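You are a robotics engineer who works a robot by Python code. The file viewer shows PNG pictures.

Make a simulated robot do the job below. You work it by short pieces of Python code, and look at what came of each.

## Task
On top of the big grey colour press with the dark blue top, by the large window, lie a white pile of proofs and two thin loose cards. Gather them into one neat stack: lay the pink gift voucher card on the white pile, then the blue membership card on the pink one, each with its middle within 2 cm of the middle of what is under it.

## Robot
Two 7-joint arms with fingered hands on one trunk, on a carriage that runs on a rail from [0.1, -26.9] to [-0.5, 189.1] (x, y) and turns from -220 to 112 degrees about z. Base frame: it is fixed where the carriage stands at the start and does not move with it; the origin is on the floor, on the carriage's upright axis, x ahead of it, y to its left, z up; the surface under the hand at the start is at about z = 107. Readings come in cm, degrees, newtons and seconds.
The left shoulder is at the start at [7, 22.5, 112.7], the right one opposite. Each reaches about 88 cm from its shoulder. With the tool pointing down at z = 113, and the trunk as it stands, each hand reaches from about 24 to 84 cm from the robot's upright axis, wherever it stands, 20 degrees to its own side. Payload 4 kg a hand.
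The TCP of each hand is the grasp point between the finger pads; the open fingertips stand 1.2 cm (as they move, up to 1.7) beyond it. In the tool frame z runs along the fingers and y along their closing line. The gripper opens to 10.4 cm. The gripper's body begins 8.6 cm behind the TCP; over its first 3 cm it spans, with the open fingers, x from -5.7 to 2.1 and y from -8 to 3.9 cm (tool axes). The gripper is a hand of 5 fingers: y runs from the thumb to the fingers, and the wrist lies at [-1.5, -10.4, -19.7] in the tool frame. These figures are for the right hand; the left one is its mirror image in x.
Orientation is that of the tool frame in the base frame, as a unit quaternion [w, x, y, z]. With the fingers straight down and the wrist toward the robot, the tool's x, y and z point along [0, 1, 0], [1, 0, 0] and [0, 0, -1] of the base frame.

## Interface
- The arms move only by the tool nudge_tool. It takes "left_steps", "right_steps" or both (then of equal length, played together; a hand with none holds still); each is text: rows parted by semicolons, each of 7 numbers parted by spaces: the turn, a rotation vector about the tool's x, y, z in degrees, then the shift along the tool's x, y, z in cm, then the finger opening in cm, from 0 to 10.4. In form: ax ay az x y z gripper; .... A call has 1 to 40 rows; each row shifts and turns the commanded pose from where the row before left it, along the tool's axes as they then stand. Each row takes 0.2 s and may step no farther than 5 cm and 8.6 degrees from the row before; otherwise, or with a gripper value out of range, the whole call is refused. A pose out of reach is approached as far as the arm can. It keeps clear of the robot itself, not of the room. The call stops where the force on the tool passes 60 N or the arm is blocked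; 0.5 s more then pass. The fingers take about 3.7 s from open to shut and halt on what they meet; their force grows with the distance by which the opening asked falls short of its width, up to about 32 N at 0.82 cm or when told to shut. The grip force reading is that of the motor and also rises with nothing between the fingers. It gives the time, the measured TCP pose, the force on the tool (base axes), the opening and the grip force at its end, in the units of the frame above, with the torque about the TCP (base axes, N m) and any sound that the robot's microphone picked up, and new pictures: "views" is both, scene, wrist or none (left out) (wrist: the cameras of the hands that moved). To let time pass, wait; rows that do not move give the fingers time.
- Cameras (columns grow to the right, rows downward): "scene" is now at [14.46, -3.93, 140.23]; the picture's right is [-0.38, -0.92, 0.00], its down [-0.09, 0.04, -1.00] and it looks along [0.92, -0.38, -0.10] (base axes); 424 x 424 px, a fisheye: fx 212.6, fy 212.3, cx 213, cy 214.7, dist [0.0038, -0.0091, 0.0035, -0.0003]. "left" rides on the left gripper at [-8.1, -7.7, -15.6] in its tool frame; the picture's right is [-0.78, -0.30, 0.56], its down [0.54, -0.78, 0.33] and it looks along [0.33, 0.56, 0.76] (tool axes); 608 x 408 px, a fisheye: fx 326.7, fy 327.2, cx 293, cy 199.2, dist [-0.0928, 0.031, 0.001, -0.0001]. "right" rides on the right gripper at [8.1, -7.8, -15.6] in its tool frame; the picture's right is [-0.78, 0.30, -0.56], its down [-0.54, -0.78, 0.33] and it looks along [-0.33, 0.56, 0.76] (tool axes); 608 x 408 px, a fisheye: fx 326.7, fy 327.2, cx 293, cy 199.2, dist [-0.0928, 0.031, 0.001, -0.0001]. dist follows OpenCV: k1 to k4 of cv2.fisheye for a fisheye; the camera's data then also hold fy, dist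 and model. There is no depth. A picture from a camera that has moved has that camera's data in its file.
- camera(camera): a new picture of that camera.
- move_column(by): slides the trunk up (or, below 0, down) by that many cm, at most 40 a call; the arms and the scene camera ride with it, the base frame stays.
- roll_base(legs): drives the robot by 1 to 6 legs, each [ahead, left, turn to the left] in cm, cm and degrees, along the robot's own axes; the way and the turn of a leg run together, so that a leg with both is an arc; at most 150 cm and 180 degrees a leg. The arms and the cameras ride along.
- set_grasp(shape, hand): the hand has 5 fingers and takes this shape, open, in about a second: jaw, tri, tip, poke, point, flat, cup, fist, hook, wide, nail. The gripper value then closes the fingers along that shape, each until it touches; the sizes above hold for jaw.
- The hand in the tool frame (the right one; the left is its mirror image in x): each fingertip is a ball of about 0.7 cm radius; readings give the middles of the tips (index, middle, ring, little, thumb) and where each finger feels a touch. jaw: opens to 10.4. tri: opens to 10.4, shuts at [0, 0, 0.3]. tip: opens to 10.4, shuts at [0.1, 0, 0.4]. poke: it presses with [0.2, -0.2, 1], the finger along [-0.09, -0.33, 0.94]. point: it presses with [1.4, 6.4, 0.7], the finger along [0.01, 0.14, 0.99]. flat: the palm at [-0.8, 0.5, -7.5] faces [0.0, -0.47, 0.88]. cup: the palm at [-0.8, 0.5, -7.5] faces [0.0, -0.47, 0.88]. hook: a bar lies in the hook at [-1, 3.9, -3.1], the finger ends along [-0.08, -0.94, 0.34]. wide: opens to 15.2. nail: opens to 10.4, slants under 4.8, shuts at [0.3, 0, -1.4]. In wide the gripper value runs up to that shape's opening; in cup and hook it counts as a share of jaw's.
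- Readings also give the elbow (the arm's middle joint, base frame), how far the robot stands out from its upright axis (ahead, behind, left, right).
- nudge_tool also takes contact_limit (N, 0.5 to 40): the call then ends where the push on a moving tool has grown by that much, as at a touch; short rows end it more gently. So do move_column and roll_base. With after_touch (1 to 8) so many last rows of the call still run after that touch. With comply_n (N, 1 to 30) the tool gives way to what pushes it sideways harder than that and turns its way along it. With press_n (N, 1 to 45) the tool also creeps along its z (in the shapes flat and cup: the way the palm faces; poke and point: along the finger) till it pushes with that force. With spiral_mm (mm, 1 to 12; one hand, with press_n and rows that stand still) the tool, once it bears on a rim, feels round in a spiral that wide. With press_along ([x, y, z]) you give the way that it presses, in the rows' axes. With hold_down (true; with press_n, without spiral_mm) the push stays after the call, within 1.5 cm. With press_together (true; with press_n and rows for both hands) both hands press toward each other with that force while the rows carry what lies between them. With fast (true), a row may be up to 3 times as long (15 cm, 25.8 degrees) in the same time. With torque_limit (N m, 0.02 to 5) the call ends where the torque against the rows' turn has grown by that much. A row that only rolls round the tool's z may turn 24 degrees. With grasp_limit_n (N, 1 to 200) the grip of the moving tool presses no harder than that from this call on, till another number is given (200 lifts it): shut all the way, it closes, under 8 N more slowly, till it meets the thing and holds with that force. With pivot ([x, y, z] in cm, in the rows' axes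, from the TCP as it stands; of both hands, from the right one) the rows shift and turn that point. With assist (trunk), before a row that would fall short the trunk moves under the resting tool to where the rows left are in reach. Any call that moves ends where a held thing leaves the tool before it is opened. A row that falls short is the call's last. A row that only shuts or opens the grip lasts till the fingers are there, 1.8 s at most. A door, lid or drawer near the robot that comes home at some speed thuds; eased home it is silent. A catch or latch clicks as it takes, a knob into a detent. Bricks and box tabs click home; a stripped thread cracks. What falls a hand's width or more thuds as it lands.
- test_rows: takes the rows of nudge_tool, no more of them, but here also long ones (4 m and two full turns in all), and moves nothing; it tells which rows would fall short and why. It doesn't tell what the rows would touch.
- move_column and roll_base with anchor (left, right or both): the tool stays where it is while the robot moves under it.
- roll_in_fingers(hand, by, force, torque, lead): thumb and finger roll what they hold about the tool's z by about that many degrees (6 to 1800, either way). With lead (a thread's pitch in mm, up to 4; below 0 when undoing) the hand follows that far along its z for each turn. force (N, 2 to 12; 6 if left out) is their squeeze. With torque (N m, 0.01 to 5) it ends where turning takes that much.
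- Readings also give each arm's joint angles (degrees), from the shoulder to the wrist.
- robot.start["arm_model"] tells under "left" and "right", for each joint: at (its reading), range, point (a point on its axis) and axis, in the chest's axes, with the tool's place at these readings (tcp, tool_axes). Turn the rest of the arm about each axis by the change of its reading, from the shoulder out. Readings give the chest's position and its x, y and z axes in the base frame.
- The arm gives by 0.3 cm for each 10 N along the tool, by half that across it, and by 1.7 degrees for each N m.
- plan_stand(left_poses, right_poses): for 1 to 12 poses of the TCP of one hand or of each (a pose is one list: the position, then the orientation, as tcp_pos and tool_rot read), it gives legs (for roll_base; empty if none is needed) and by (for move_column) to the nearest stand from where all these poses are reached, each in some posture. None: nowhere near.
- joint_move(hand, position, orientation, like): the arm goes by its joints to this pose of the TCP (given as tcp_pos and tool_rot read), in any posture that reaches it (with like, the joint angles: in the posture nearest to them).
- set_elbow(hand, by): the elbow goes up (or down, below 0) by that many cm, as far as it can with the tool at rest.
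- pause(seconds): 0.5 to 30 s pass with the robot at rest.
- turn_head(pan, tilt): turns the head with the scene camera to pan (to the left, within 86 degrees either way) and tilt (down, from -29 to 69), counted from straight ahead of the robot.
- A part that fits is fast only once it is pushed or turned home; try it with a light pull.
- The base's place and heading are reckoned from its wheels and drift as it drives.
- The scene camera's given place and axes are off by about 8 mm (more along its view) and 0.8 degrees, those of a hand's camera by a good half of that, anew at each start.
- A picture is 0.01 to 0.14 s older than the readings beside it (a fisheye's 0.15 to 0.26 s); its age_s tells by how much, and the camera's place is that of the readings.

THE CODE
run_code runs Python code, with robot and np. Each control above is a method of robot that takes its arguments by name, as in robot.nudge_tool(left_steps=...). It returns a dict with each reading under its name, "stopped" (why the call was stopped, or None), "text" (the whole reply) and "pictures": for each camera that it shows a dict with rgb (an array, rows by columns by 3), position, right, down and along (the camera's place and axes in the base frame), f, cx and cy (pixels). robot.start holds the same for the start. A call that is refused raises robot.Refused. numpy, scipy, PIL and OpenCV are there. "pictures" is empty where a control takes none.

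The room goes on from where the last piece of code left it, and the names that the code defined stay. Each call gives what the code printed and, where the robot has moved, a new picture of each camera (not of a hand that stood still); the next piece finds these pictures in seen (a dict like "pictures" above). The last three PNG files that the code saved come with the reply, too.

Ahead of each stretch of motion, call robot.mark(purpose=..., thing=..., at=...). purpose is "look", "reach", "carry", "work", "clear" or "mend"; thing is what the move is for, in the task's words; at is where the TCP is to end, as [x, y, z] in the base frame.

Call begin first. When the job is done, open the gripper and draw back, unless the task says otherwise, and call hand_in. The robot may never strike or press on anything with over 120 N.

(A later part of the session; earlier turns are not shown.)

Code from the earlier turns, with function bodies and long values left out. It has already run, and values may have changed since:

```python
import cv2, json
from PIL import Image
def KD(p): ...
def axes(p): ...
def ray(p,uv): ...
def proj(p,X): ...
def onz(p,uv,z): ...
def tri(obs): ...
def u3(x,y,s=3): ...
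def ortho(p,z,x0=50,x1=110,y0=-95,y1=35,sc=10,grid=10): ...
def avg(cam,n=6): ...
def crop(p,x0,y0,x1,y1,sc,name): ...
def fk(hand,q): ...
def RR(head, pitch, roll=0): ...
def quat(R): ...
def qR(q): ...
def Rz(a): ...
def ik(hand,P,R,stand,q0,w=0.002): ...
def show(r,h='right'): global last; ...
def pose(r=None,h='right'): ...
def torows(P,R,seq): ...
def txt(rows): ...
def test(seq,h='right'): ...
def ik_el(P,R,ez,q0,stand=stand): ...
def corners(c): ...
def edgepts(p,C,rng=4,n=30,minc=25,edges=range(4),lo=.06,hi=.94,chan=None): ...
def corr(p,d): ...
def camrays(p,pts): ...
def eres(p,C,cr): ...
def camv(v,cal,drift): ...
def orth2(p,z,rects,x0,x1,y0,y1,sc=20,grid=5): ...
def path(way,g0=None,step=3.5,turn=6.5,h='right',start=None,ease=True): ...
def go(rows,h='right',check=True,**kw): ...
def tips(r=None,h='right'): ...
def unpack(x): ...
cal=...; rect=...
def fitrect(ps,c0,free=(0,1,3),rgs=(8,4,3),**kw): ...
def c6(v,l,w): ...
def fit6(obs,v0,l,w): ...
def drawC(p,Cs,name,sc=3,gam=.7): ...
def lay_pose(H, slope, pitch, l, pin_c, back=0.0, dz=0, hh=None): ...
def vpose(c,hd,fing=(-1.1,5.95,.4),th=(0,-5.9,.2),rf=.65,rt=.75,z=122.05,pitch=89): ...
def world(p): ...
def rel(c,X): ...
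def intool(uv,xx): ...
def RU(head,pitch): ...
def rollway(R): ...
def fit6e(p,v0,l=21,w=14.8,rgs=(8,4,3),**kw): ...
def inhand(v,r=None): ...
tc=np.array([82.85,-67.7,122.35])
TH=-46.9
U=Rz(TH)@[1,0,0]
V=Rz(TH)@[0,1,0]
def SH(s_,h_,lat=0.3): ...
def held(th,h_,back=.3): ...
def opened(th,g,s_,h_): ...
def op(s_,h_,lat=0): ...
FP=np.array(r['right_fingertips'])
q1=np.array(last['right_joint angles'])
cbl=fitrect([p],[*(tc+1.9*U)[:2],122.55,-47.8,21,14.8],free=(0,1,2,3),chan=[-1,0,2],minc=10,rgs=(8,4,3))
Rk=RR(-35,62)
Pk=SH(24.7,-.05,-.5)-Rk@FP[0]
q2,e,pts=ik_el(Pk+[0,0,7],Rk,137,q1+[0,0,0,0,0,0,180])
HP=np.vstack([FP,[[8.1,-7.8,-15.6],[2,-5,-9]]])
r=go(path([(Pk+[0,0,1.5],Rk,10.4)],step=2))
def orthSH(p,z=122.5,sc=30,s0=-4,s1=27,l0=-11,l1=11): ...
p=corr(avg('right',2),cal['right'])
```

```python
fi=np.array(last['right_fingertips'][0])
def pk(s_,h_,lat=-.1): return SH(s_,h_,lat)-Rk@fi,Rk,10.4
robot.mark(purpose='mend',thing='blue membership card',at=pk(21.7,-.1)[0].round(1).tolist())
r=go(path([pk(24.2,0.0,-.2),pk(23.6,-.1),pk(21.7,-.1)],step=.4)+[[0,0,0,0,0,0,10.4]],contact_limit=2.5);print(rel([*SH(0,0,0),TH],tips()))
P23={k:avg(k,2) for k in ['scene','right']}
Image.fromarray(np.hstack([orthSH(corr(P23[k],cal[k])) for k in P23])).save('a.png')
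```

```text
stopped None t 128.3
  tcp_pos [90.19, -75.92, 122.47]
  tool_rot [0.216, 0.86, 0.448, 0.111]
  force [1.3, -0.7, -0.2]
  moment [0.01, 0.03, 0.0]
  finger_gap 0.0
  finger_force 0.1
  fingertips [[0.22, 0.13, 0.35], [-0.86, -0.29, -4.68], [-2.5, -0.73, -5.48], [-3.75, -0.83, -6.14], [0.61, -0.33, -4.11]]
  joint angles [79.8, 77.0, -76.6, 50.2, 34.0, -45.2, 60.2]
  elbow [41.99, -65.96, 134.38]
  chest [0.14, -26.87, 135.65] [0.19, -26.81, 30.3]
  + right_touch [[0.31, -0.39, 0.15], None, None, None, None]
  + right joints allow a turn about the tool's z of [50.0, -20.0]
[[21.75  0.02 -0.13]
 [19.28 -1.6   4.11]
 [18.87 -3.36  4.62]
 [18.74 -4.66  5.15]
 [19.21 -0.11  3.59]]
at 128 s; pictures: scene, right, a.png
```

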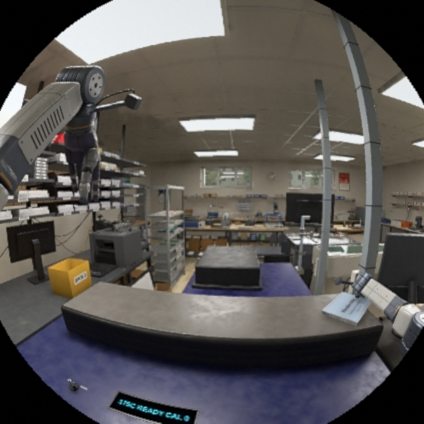

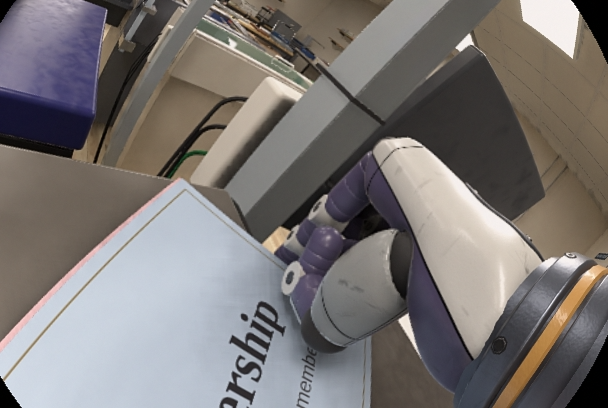

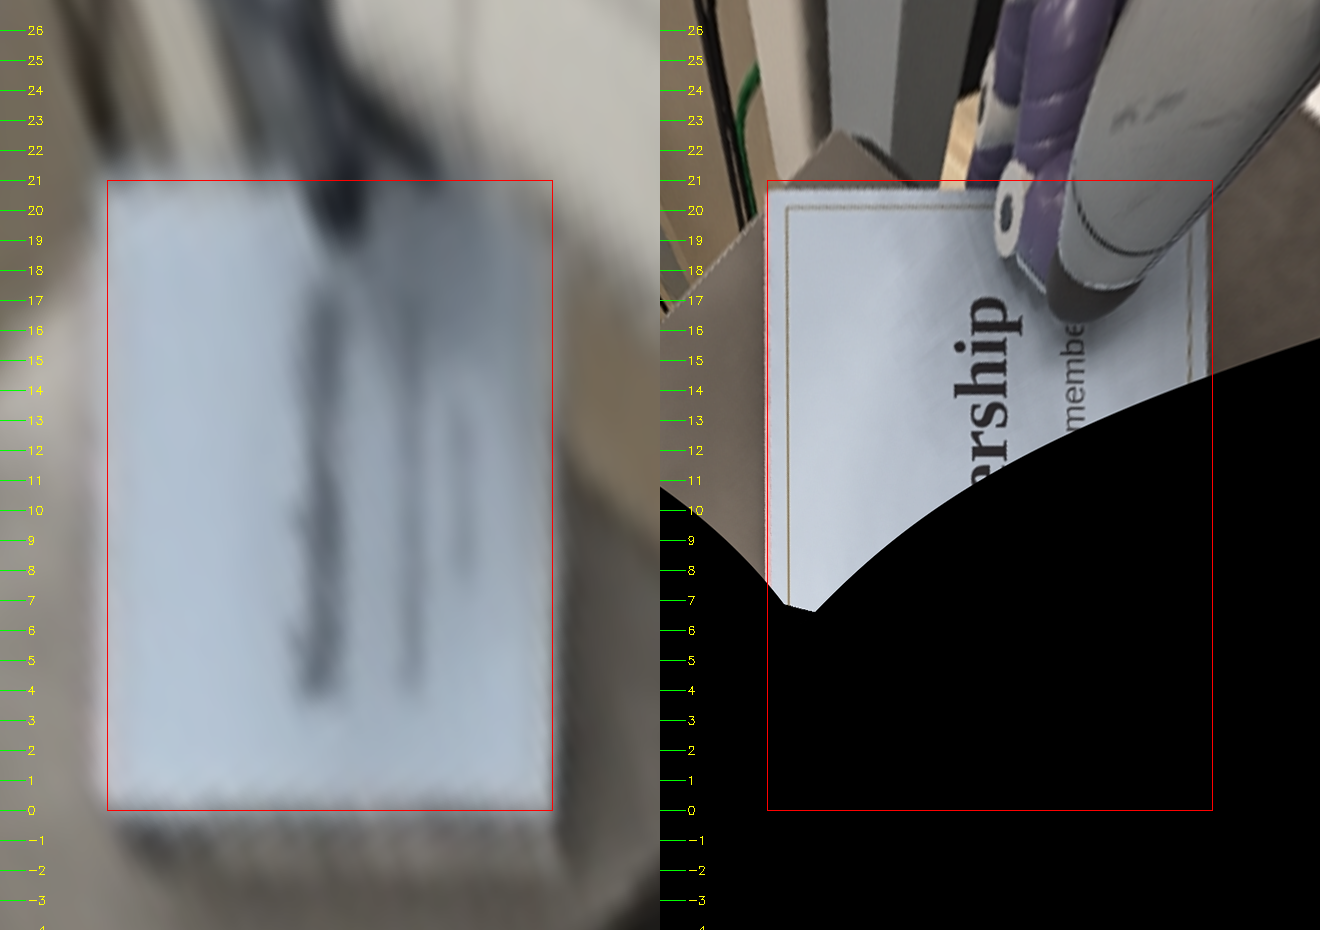

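```python
E=np.array([65,-74,139.])
robot.mark(purpose='clear',thing='stack of cards on the white pile',at=E.tolist())
r=go(path([pk(22.8,0.2),pk(22.8,4),pk(15,11,-3),(E,RR(-30,66),10.4)],step=3))
r=robot.set_grasp(shape='jaw',hand='right');show(r)
P24={k:avg(k,3) for k in ['scene','right','left']}
Image.fromarray(np.hstack([orthSH(corr(P24[k],cal[k])) for k in ['scene','right']])).save('a.png')
for k in ['scene','right']: print(k,fitrect([corr(P24[k],cal[k])],[*tc[:2],122.5,TH,21,14.8],chan=[-1,0,2],minc=10,rgs=(6,3,3)))
print('pile at start',np.round(rect['pile'],2))
Image.fromarray(P24['right']['rgb']).resize((1520,1020),Image.BICUBIC).save('b.png')
Image.fromarray(P24['left']['rgb']).resize((1216,816),Image.BICUBIC).save('c.png')
```

```text
stopped None t 131.6
  tcp_pos [64.86, -74.07, 139.06]
  tool_rot [0.177, 0.849, 0.487, 0.102]
  force [0.4, 0.2, 1.3]
  moment [0.02, 0.01, 0.04]
  finger_gap 0.0
  finger_force 0.0
  fingertips [[0.22, 0.13, 0.35], [-0.86, -0.29, -4.68], [-2.5, -0.73, -5.48], [-3.75, -0.83, -6.14], [0.61, -0.33, -4.11]]
  joint angles [97.9, 111.4, -63.1, 105.3, 50.2, -82.2, 43.9]
  elbow [24.27, -76.23, 134.97]
  chest [0.06, -26.87, 135.58] [0.19, -26.8, 30.3]
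  + right joints allow a turn about the tool's z of [50.0, -110.0]
stopped None t 132.5
  tcp_pos [64.88, -74.08, 139.05]
  tool_rot [0.177, 0.849, 0.487, 0.102]
  force [0.4, 1.1, 0.0]
  moment [0.02, -0.05, 0.02]
  finger_gap 9.72
  finger_force 0.0
  fingertips [[0.51, 5.25, 0.41], [-1.21, 5.64, 0.34], [-2.69, 5.22, 0.24], [-4.28, 4.82, -1.48], [-0.01, -5.71, 0.2]]
  joint angles [97.9, 111.3, -63.1, 105.2, 50.3, -82.2, 43.9]
  elbow [24.11, -76.16, 134.98]
  chest [0.06, -26.88, 135.58] [0.19, -26.8, 30.3]
scene (array([ 82.86, -67.69, 122.5 , -47.07,  21.  ,  14.8 ]), 120, 0.24)
right (array([ 82.62, -67.47, 122.5 , -46.89,  21.  ,  14.8 ]), 120, 0.35)
pile at start [ 83.06 -67.66 122.2  -47.19  21.41  14.97]
at 133 s; pictures: scene, right, a.png, b.png, c.png
```

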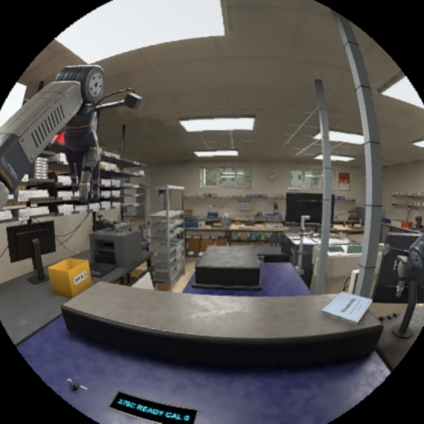

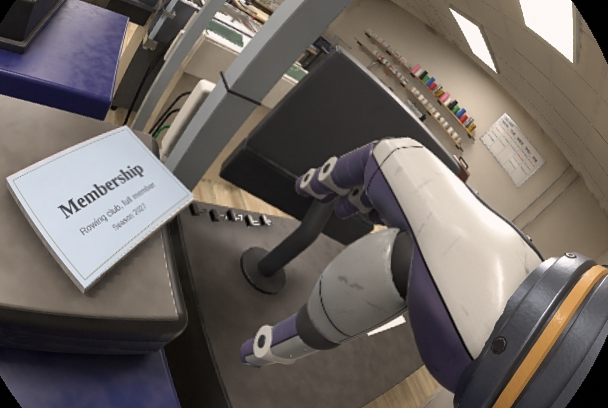

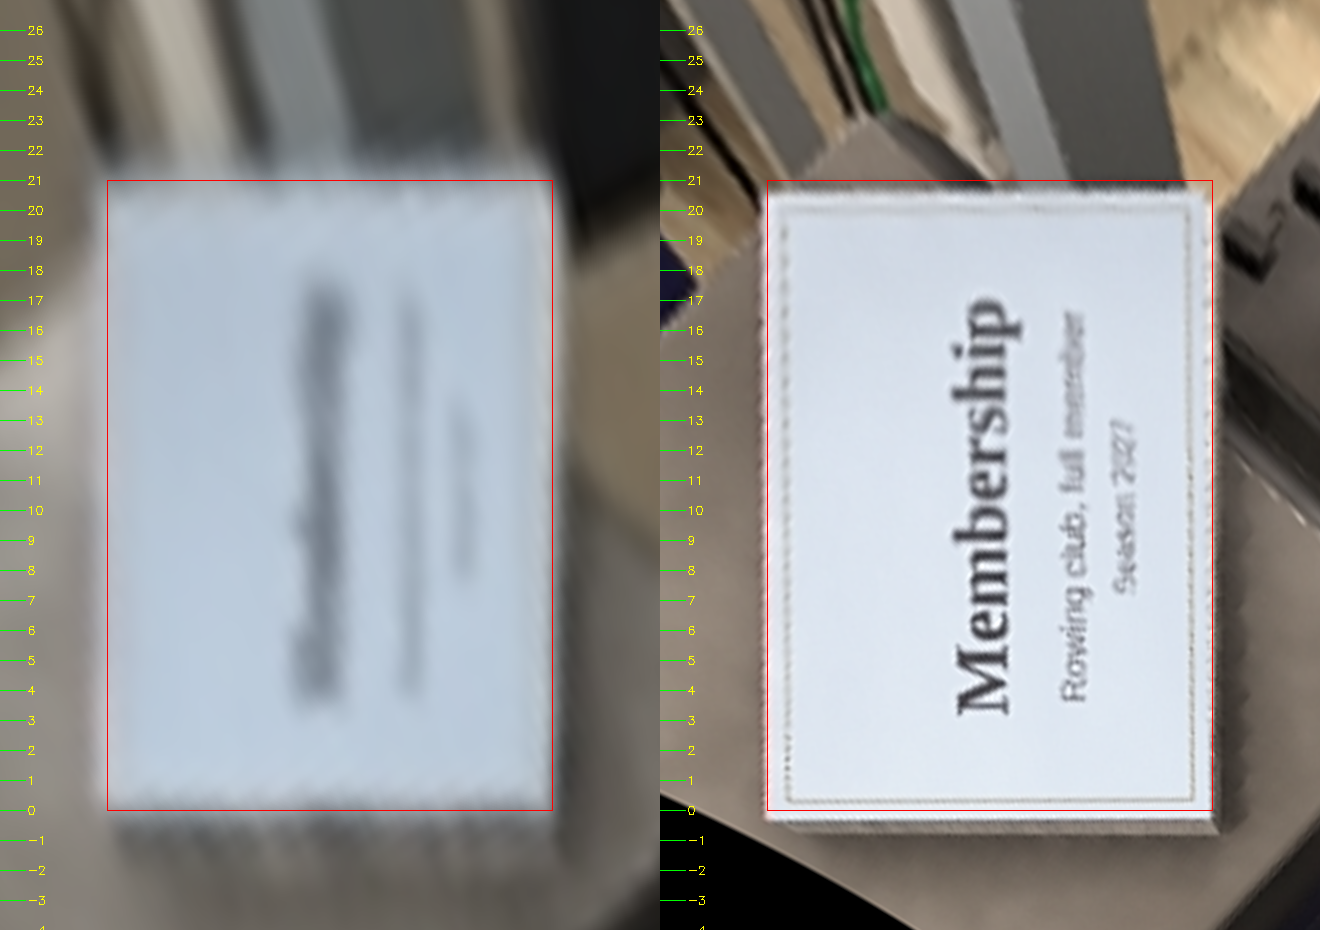

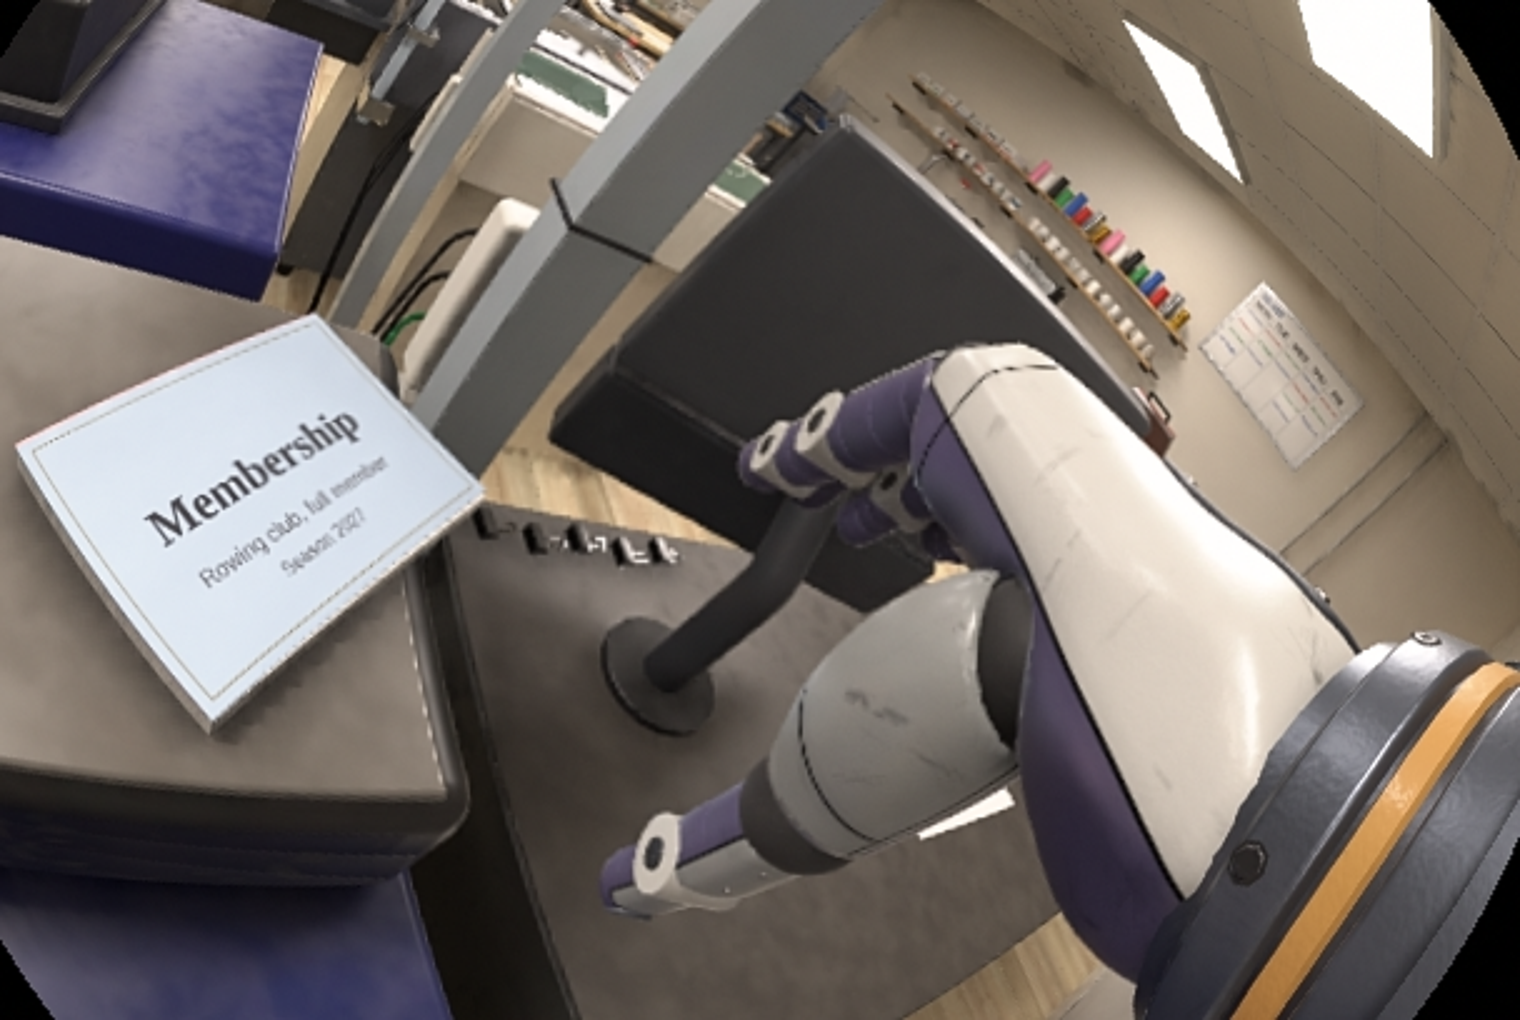

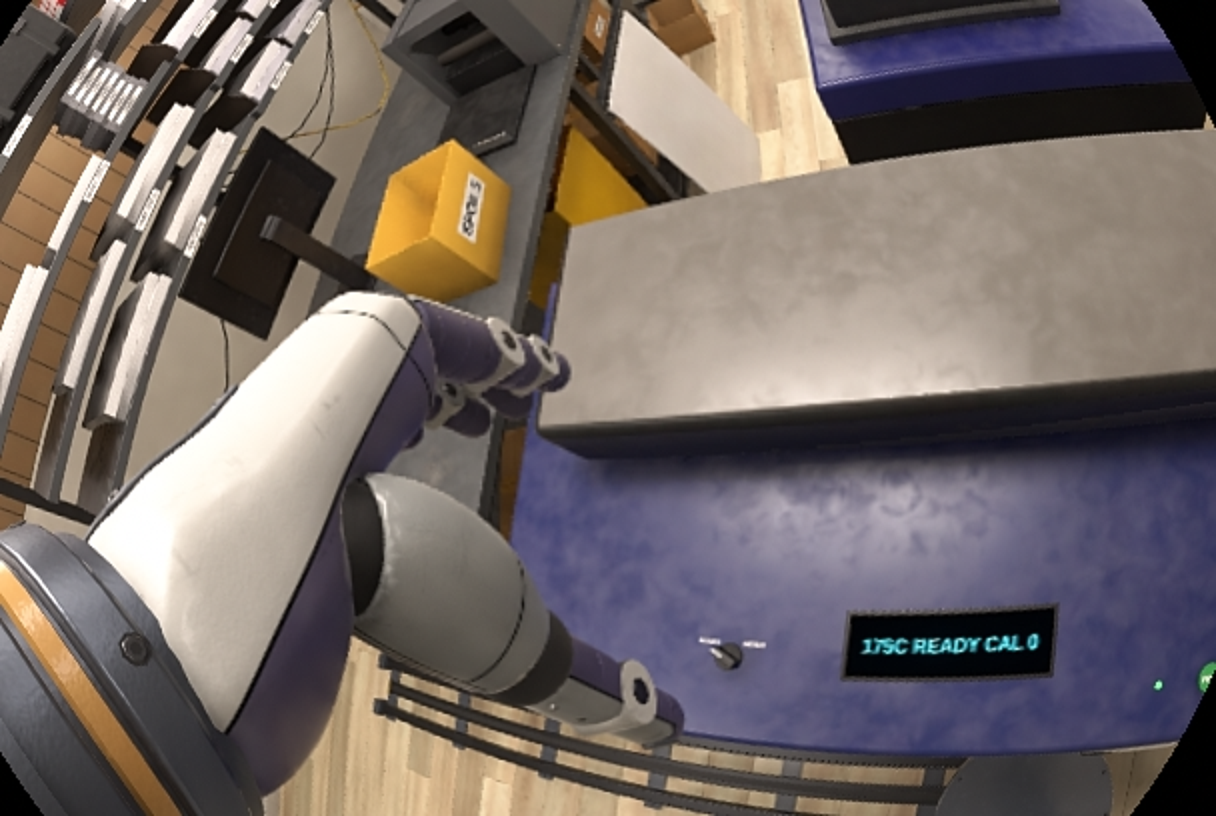

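Request:
hand_in()

```text
Handed in.
```

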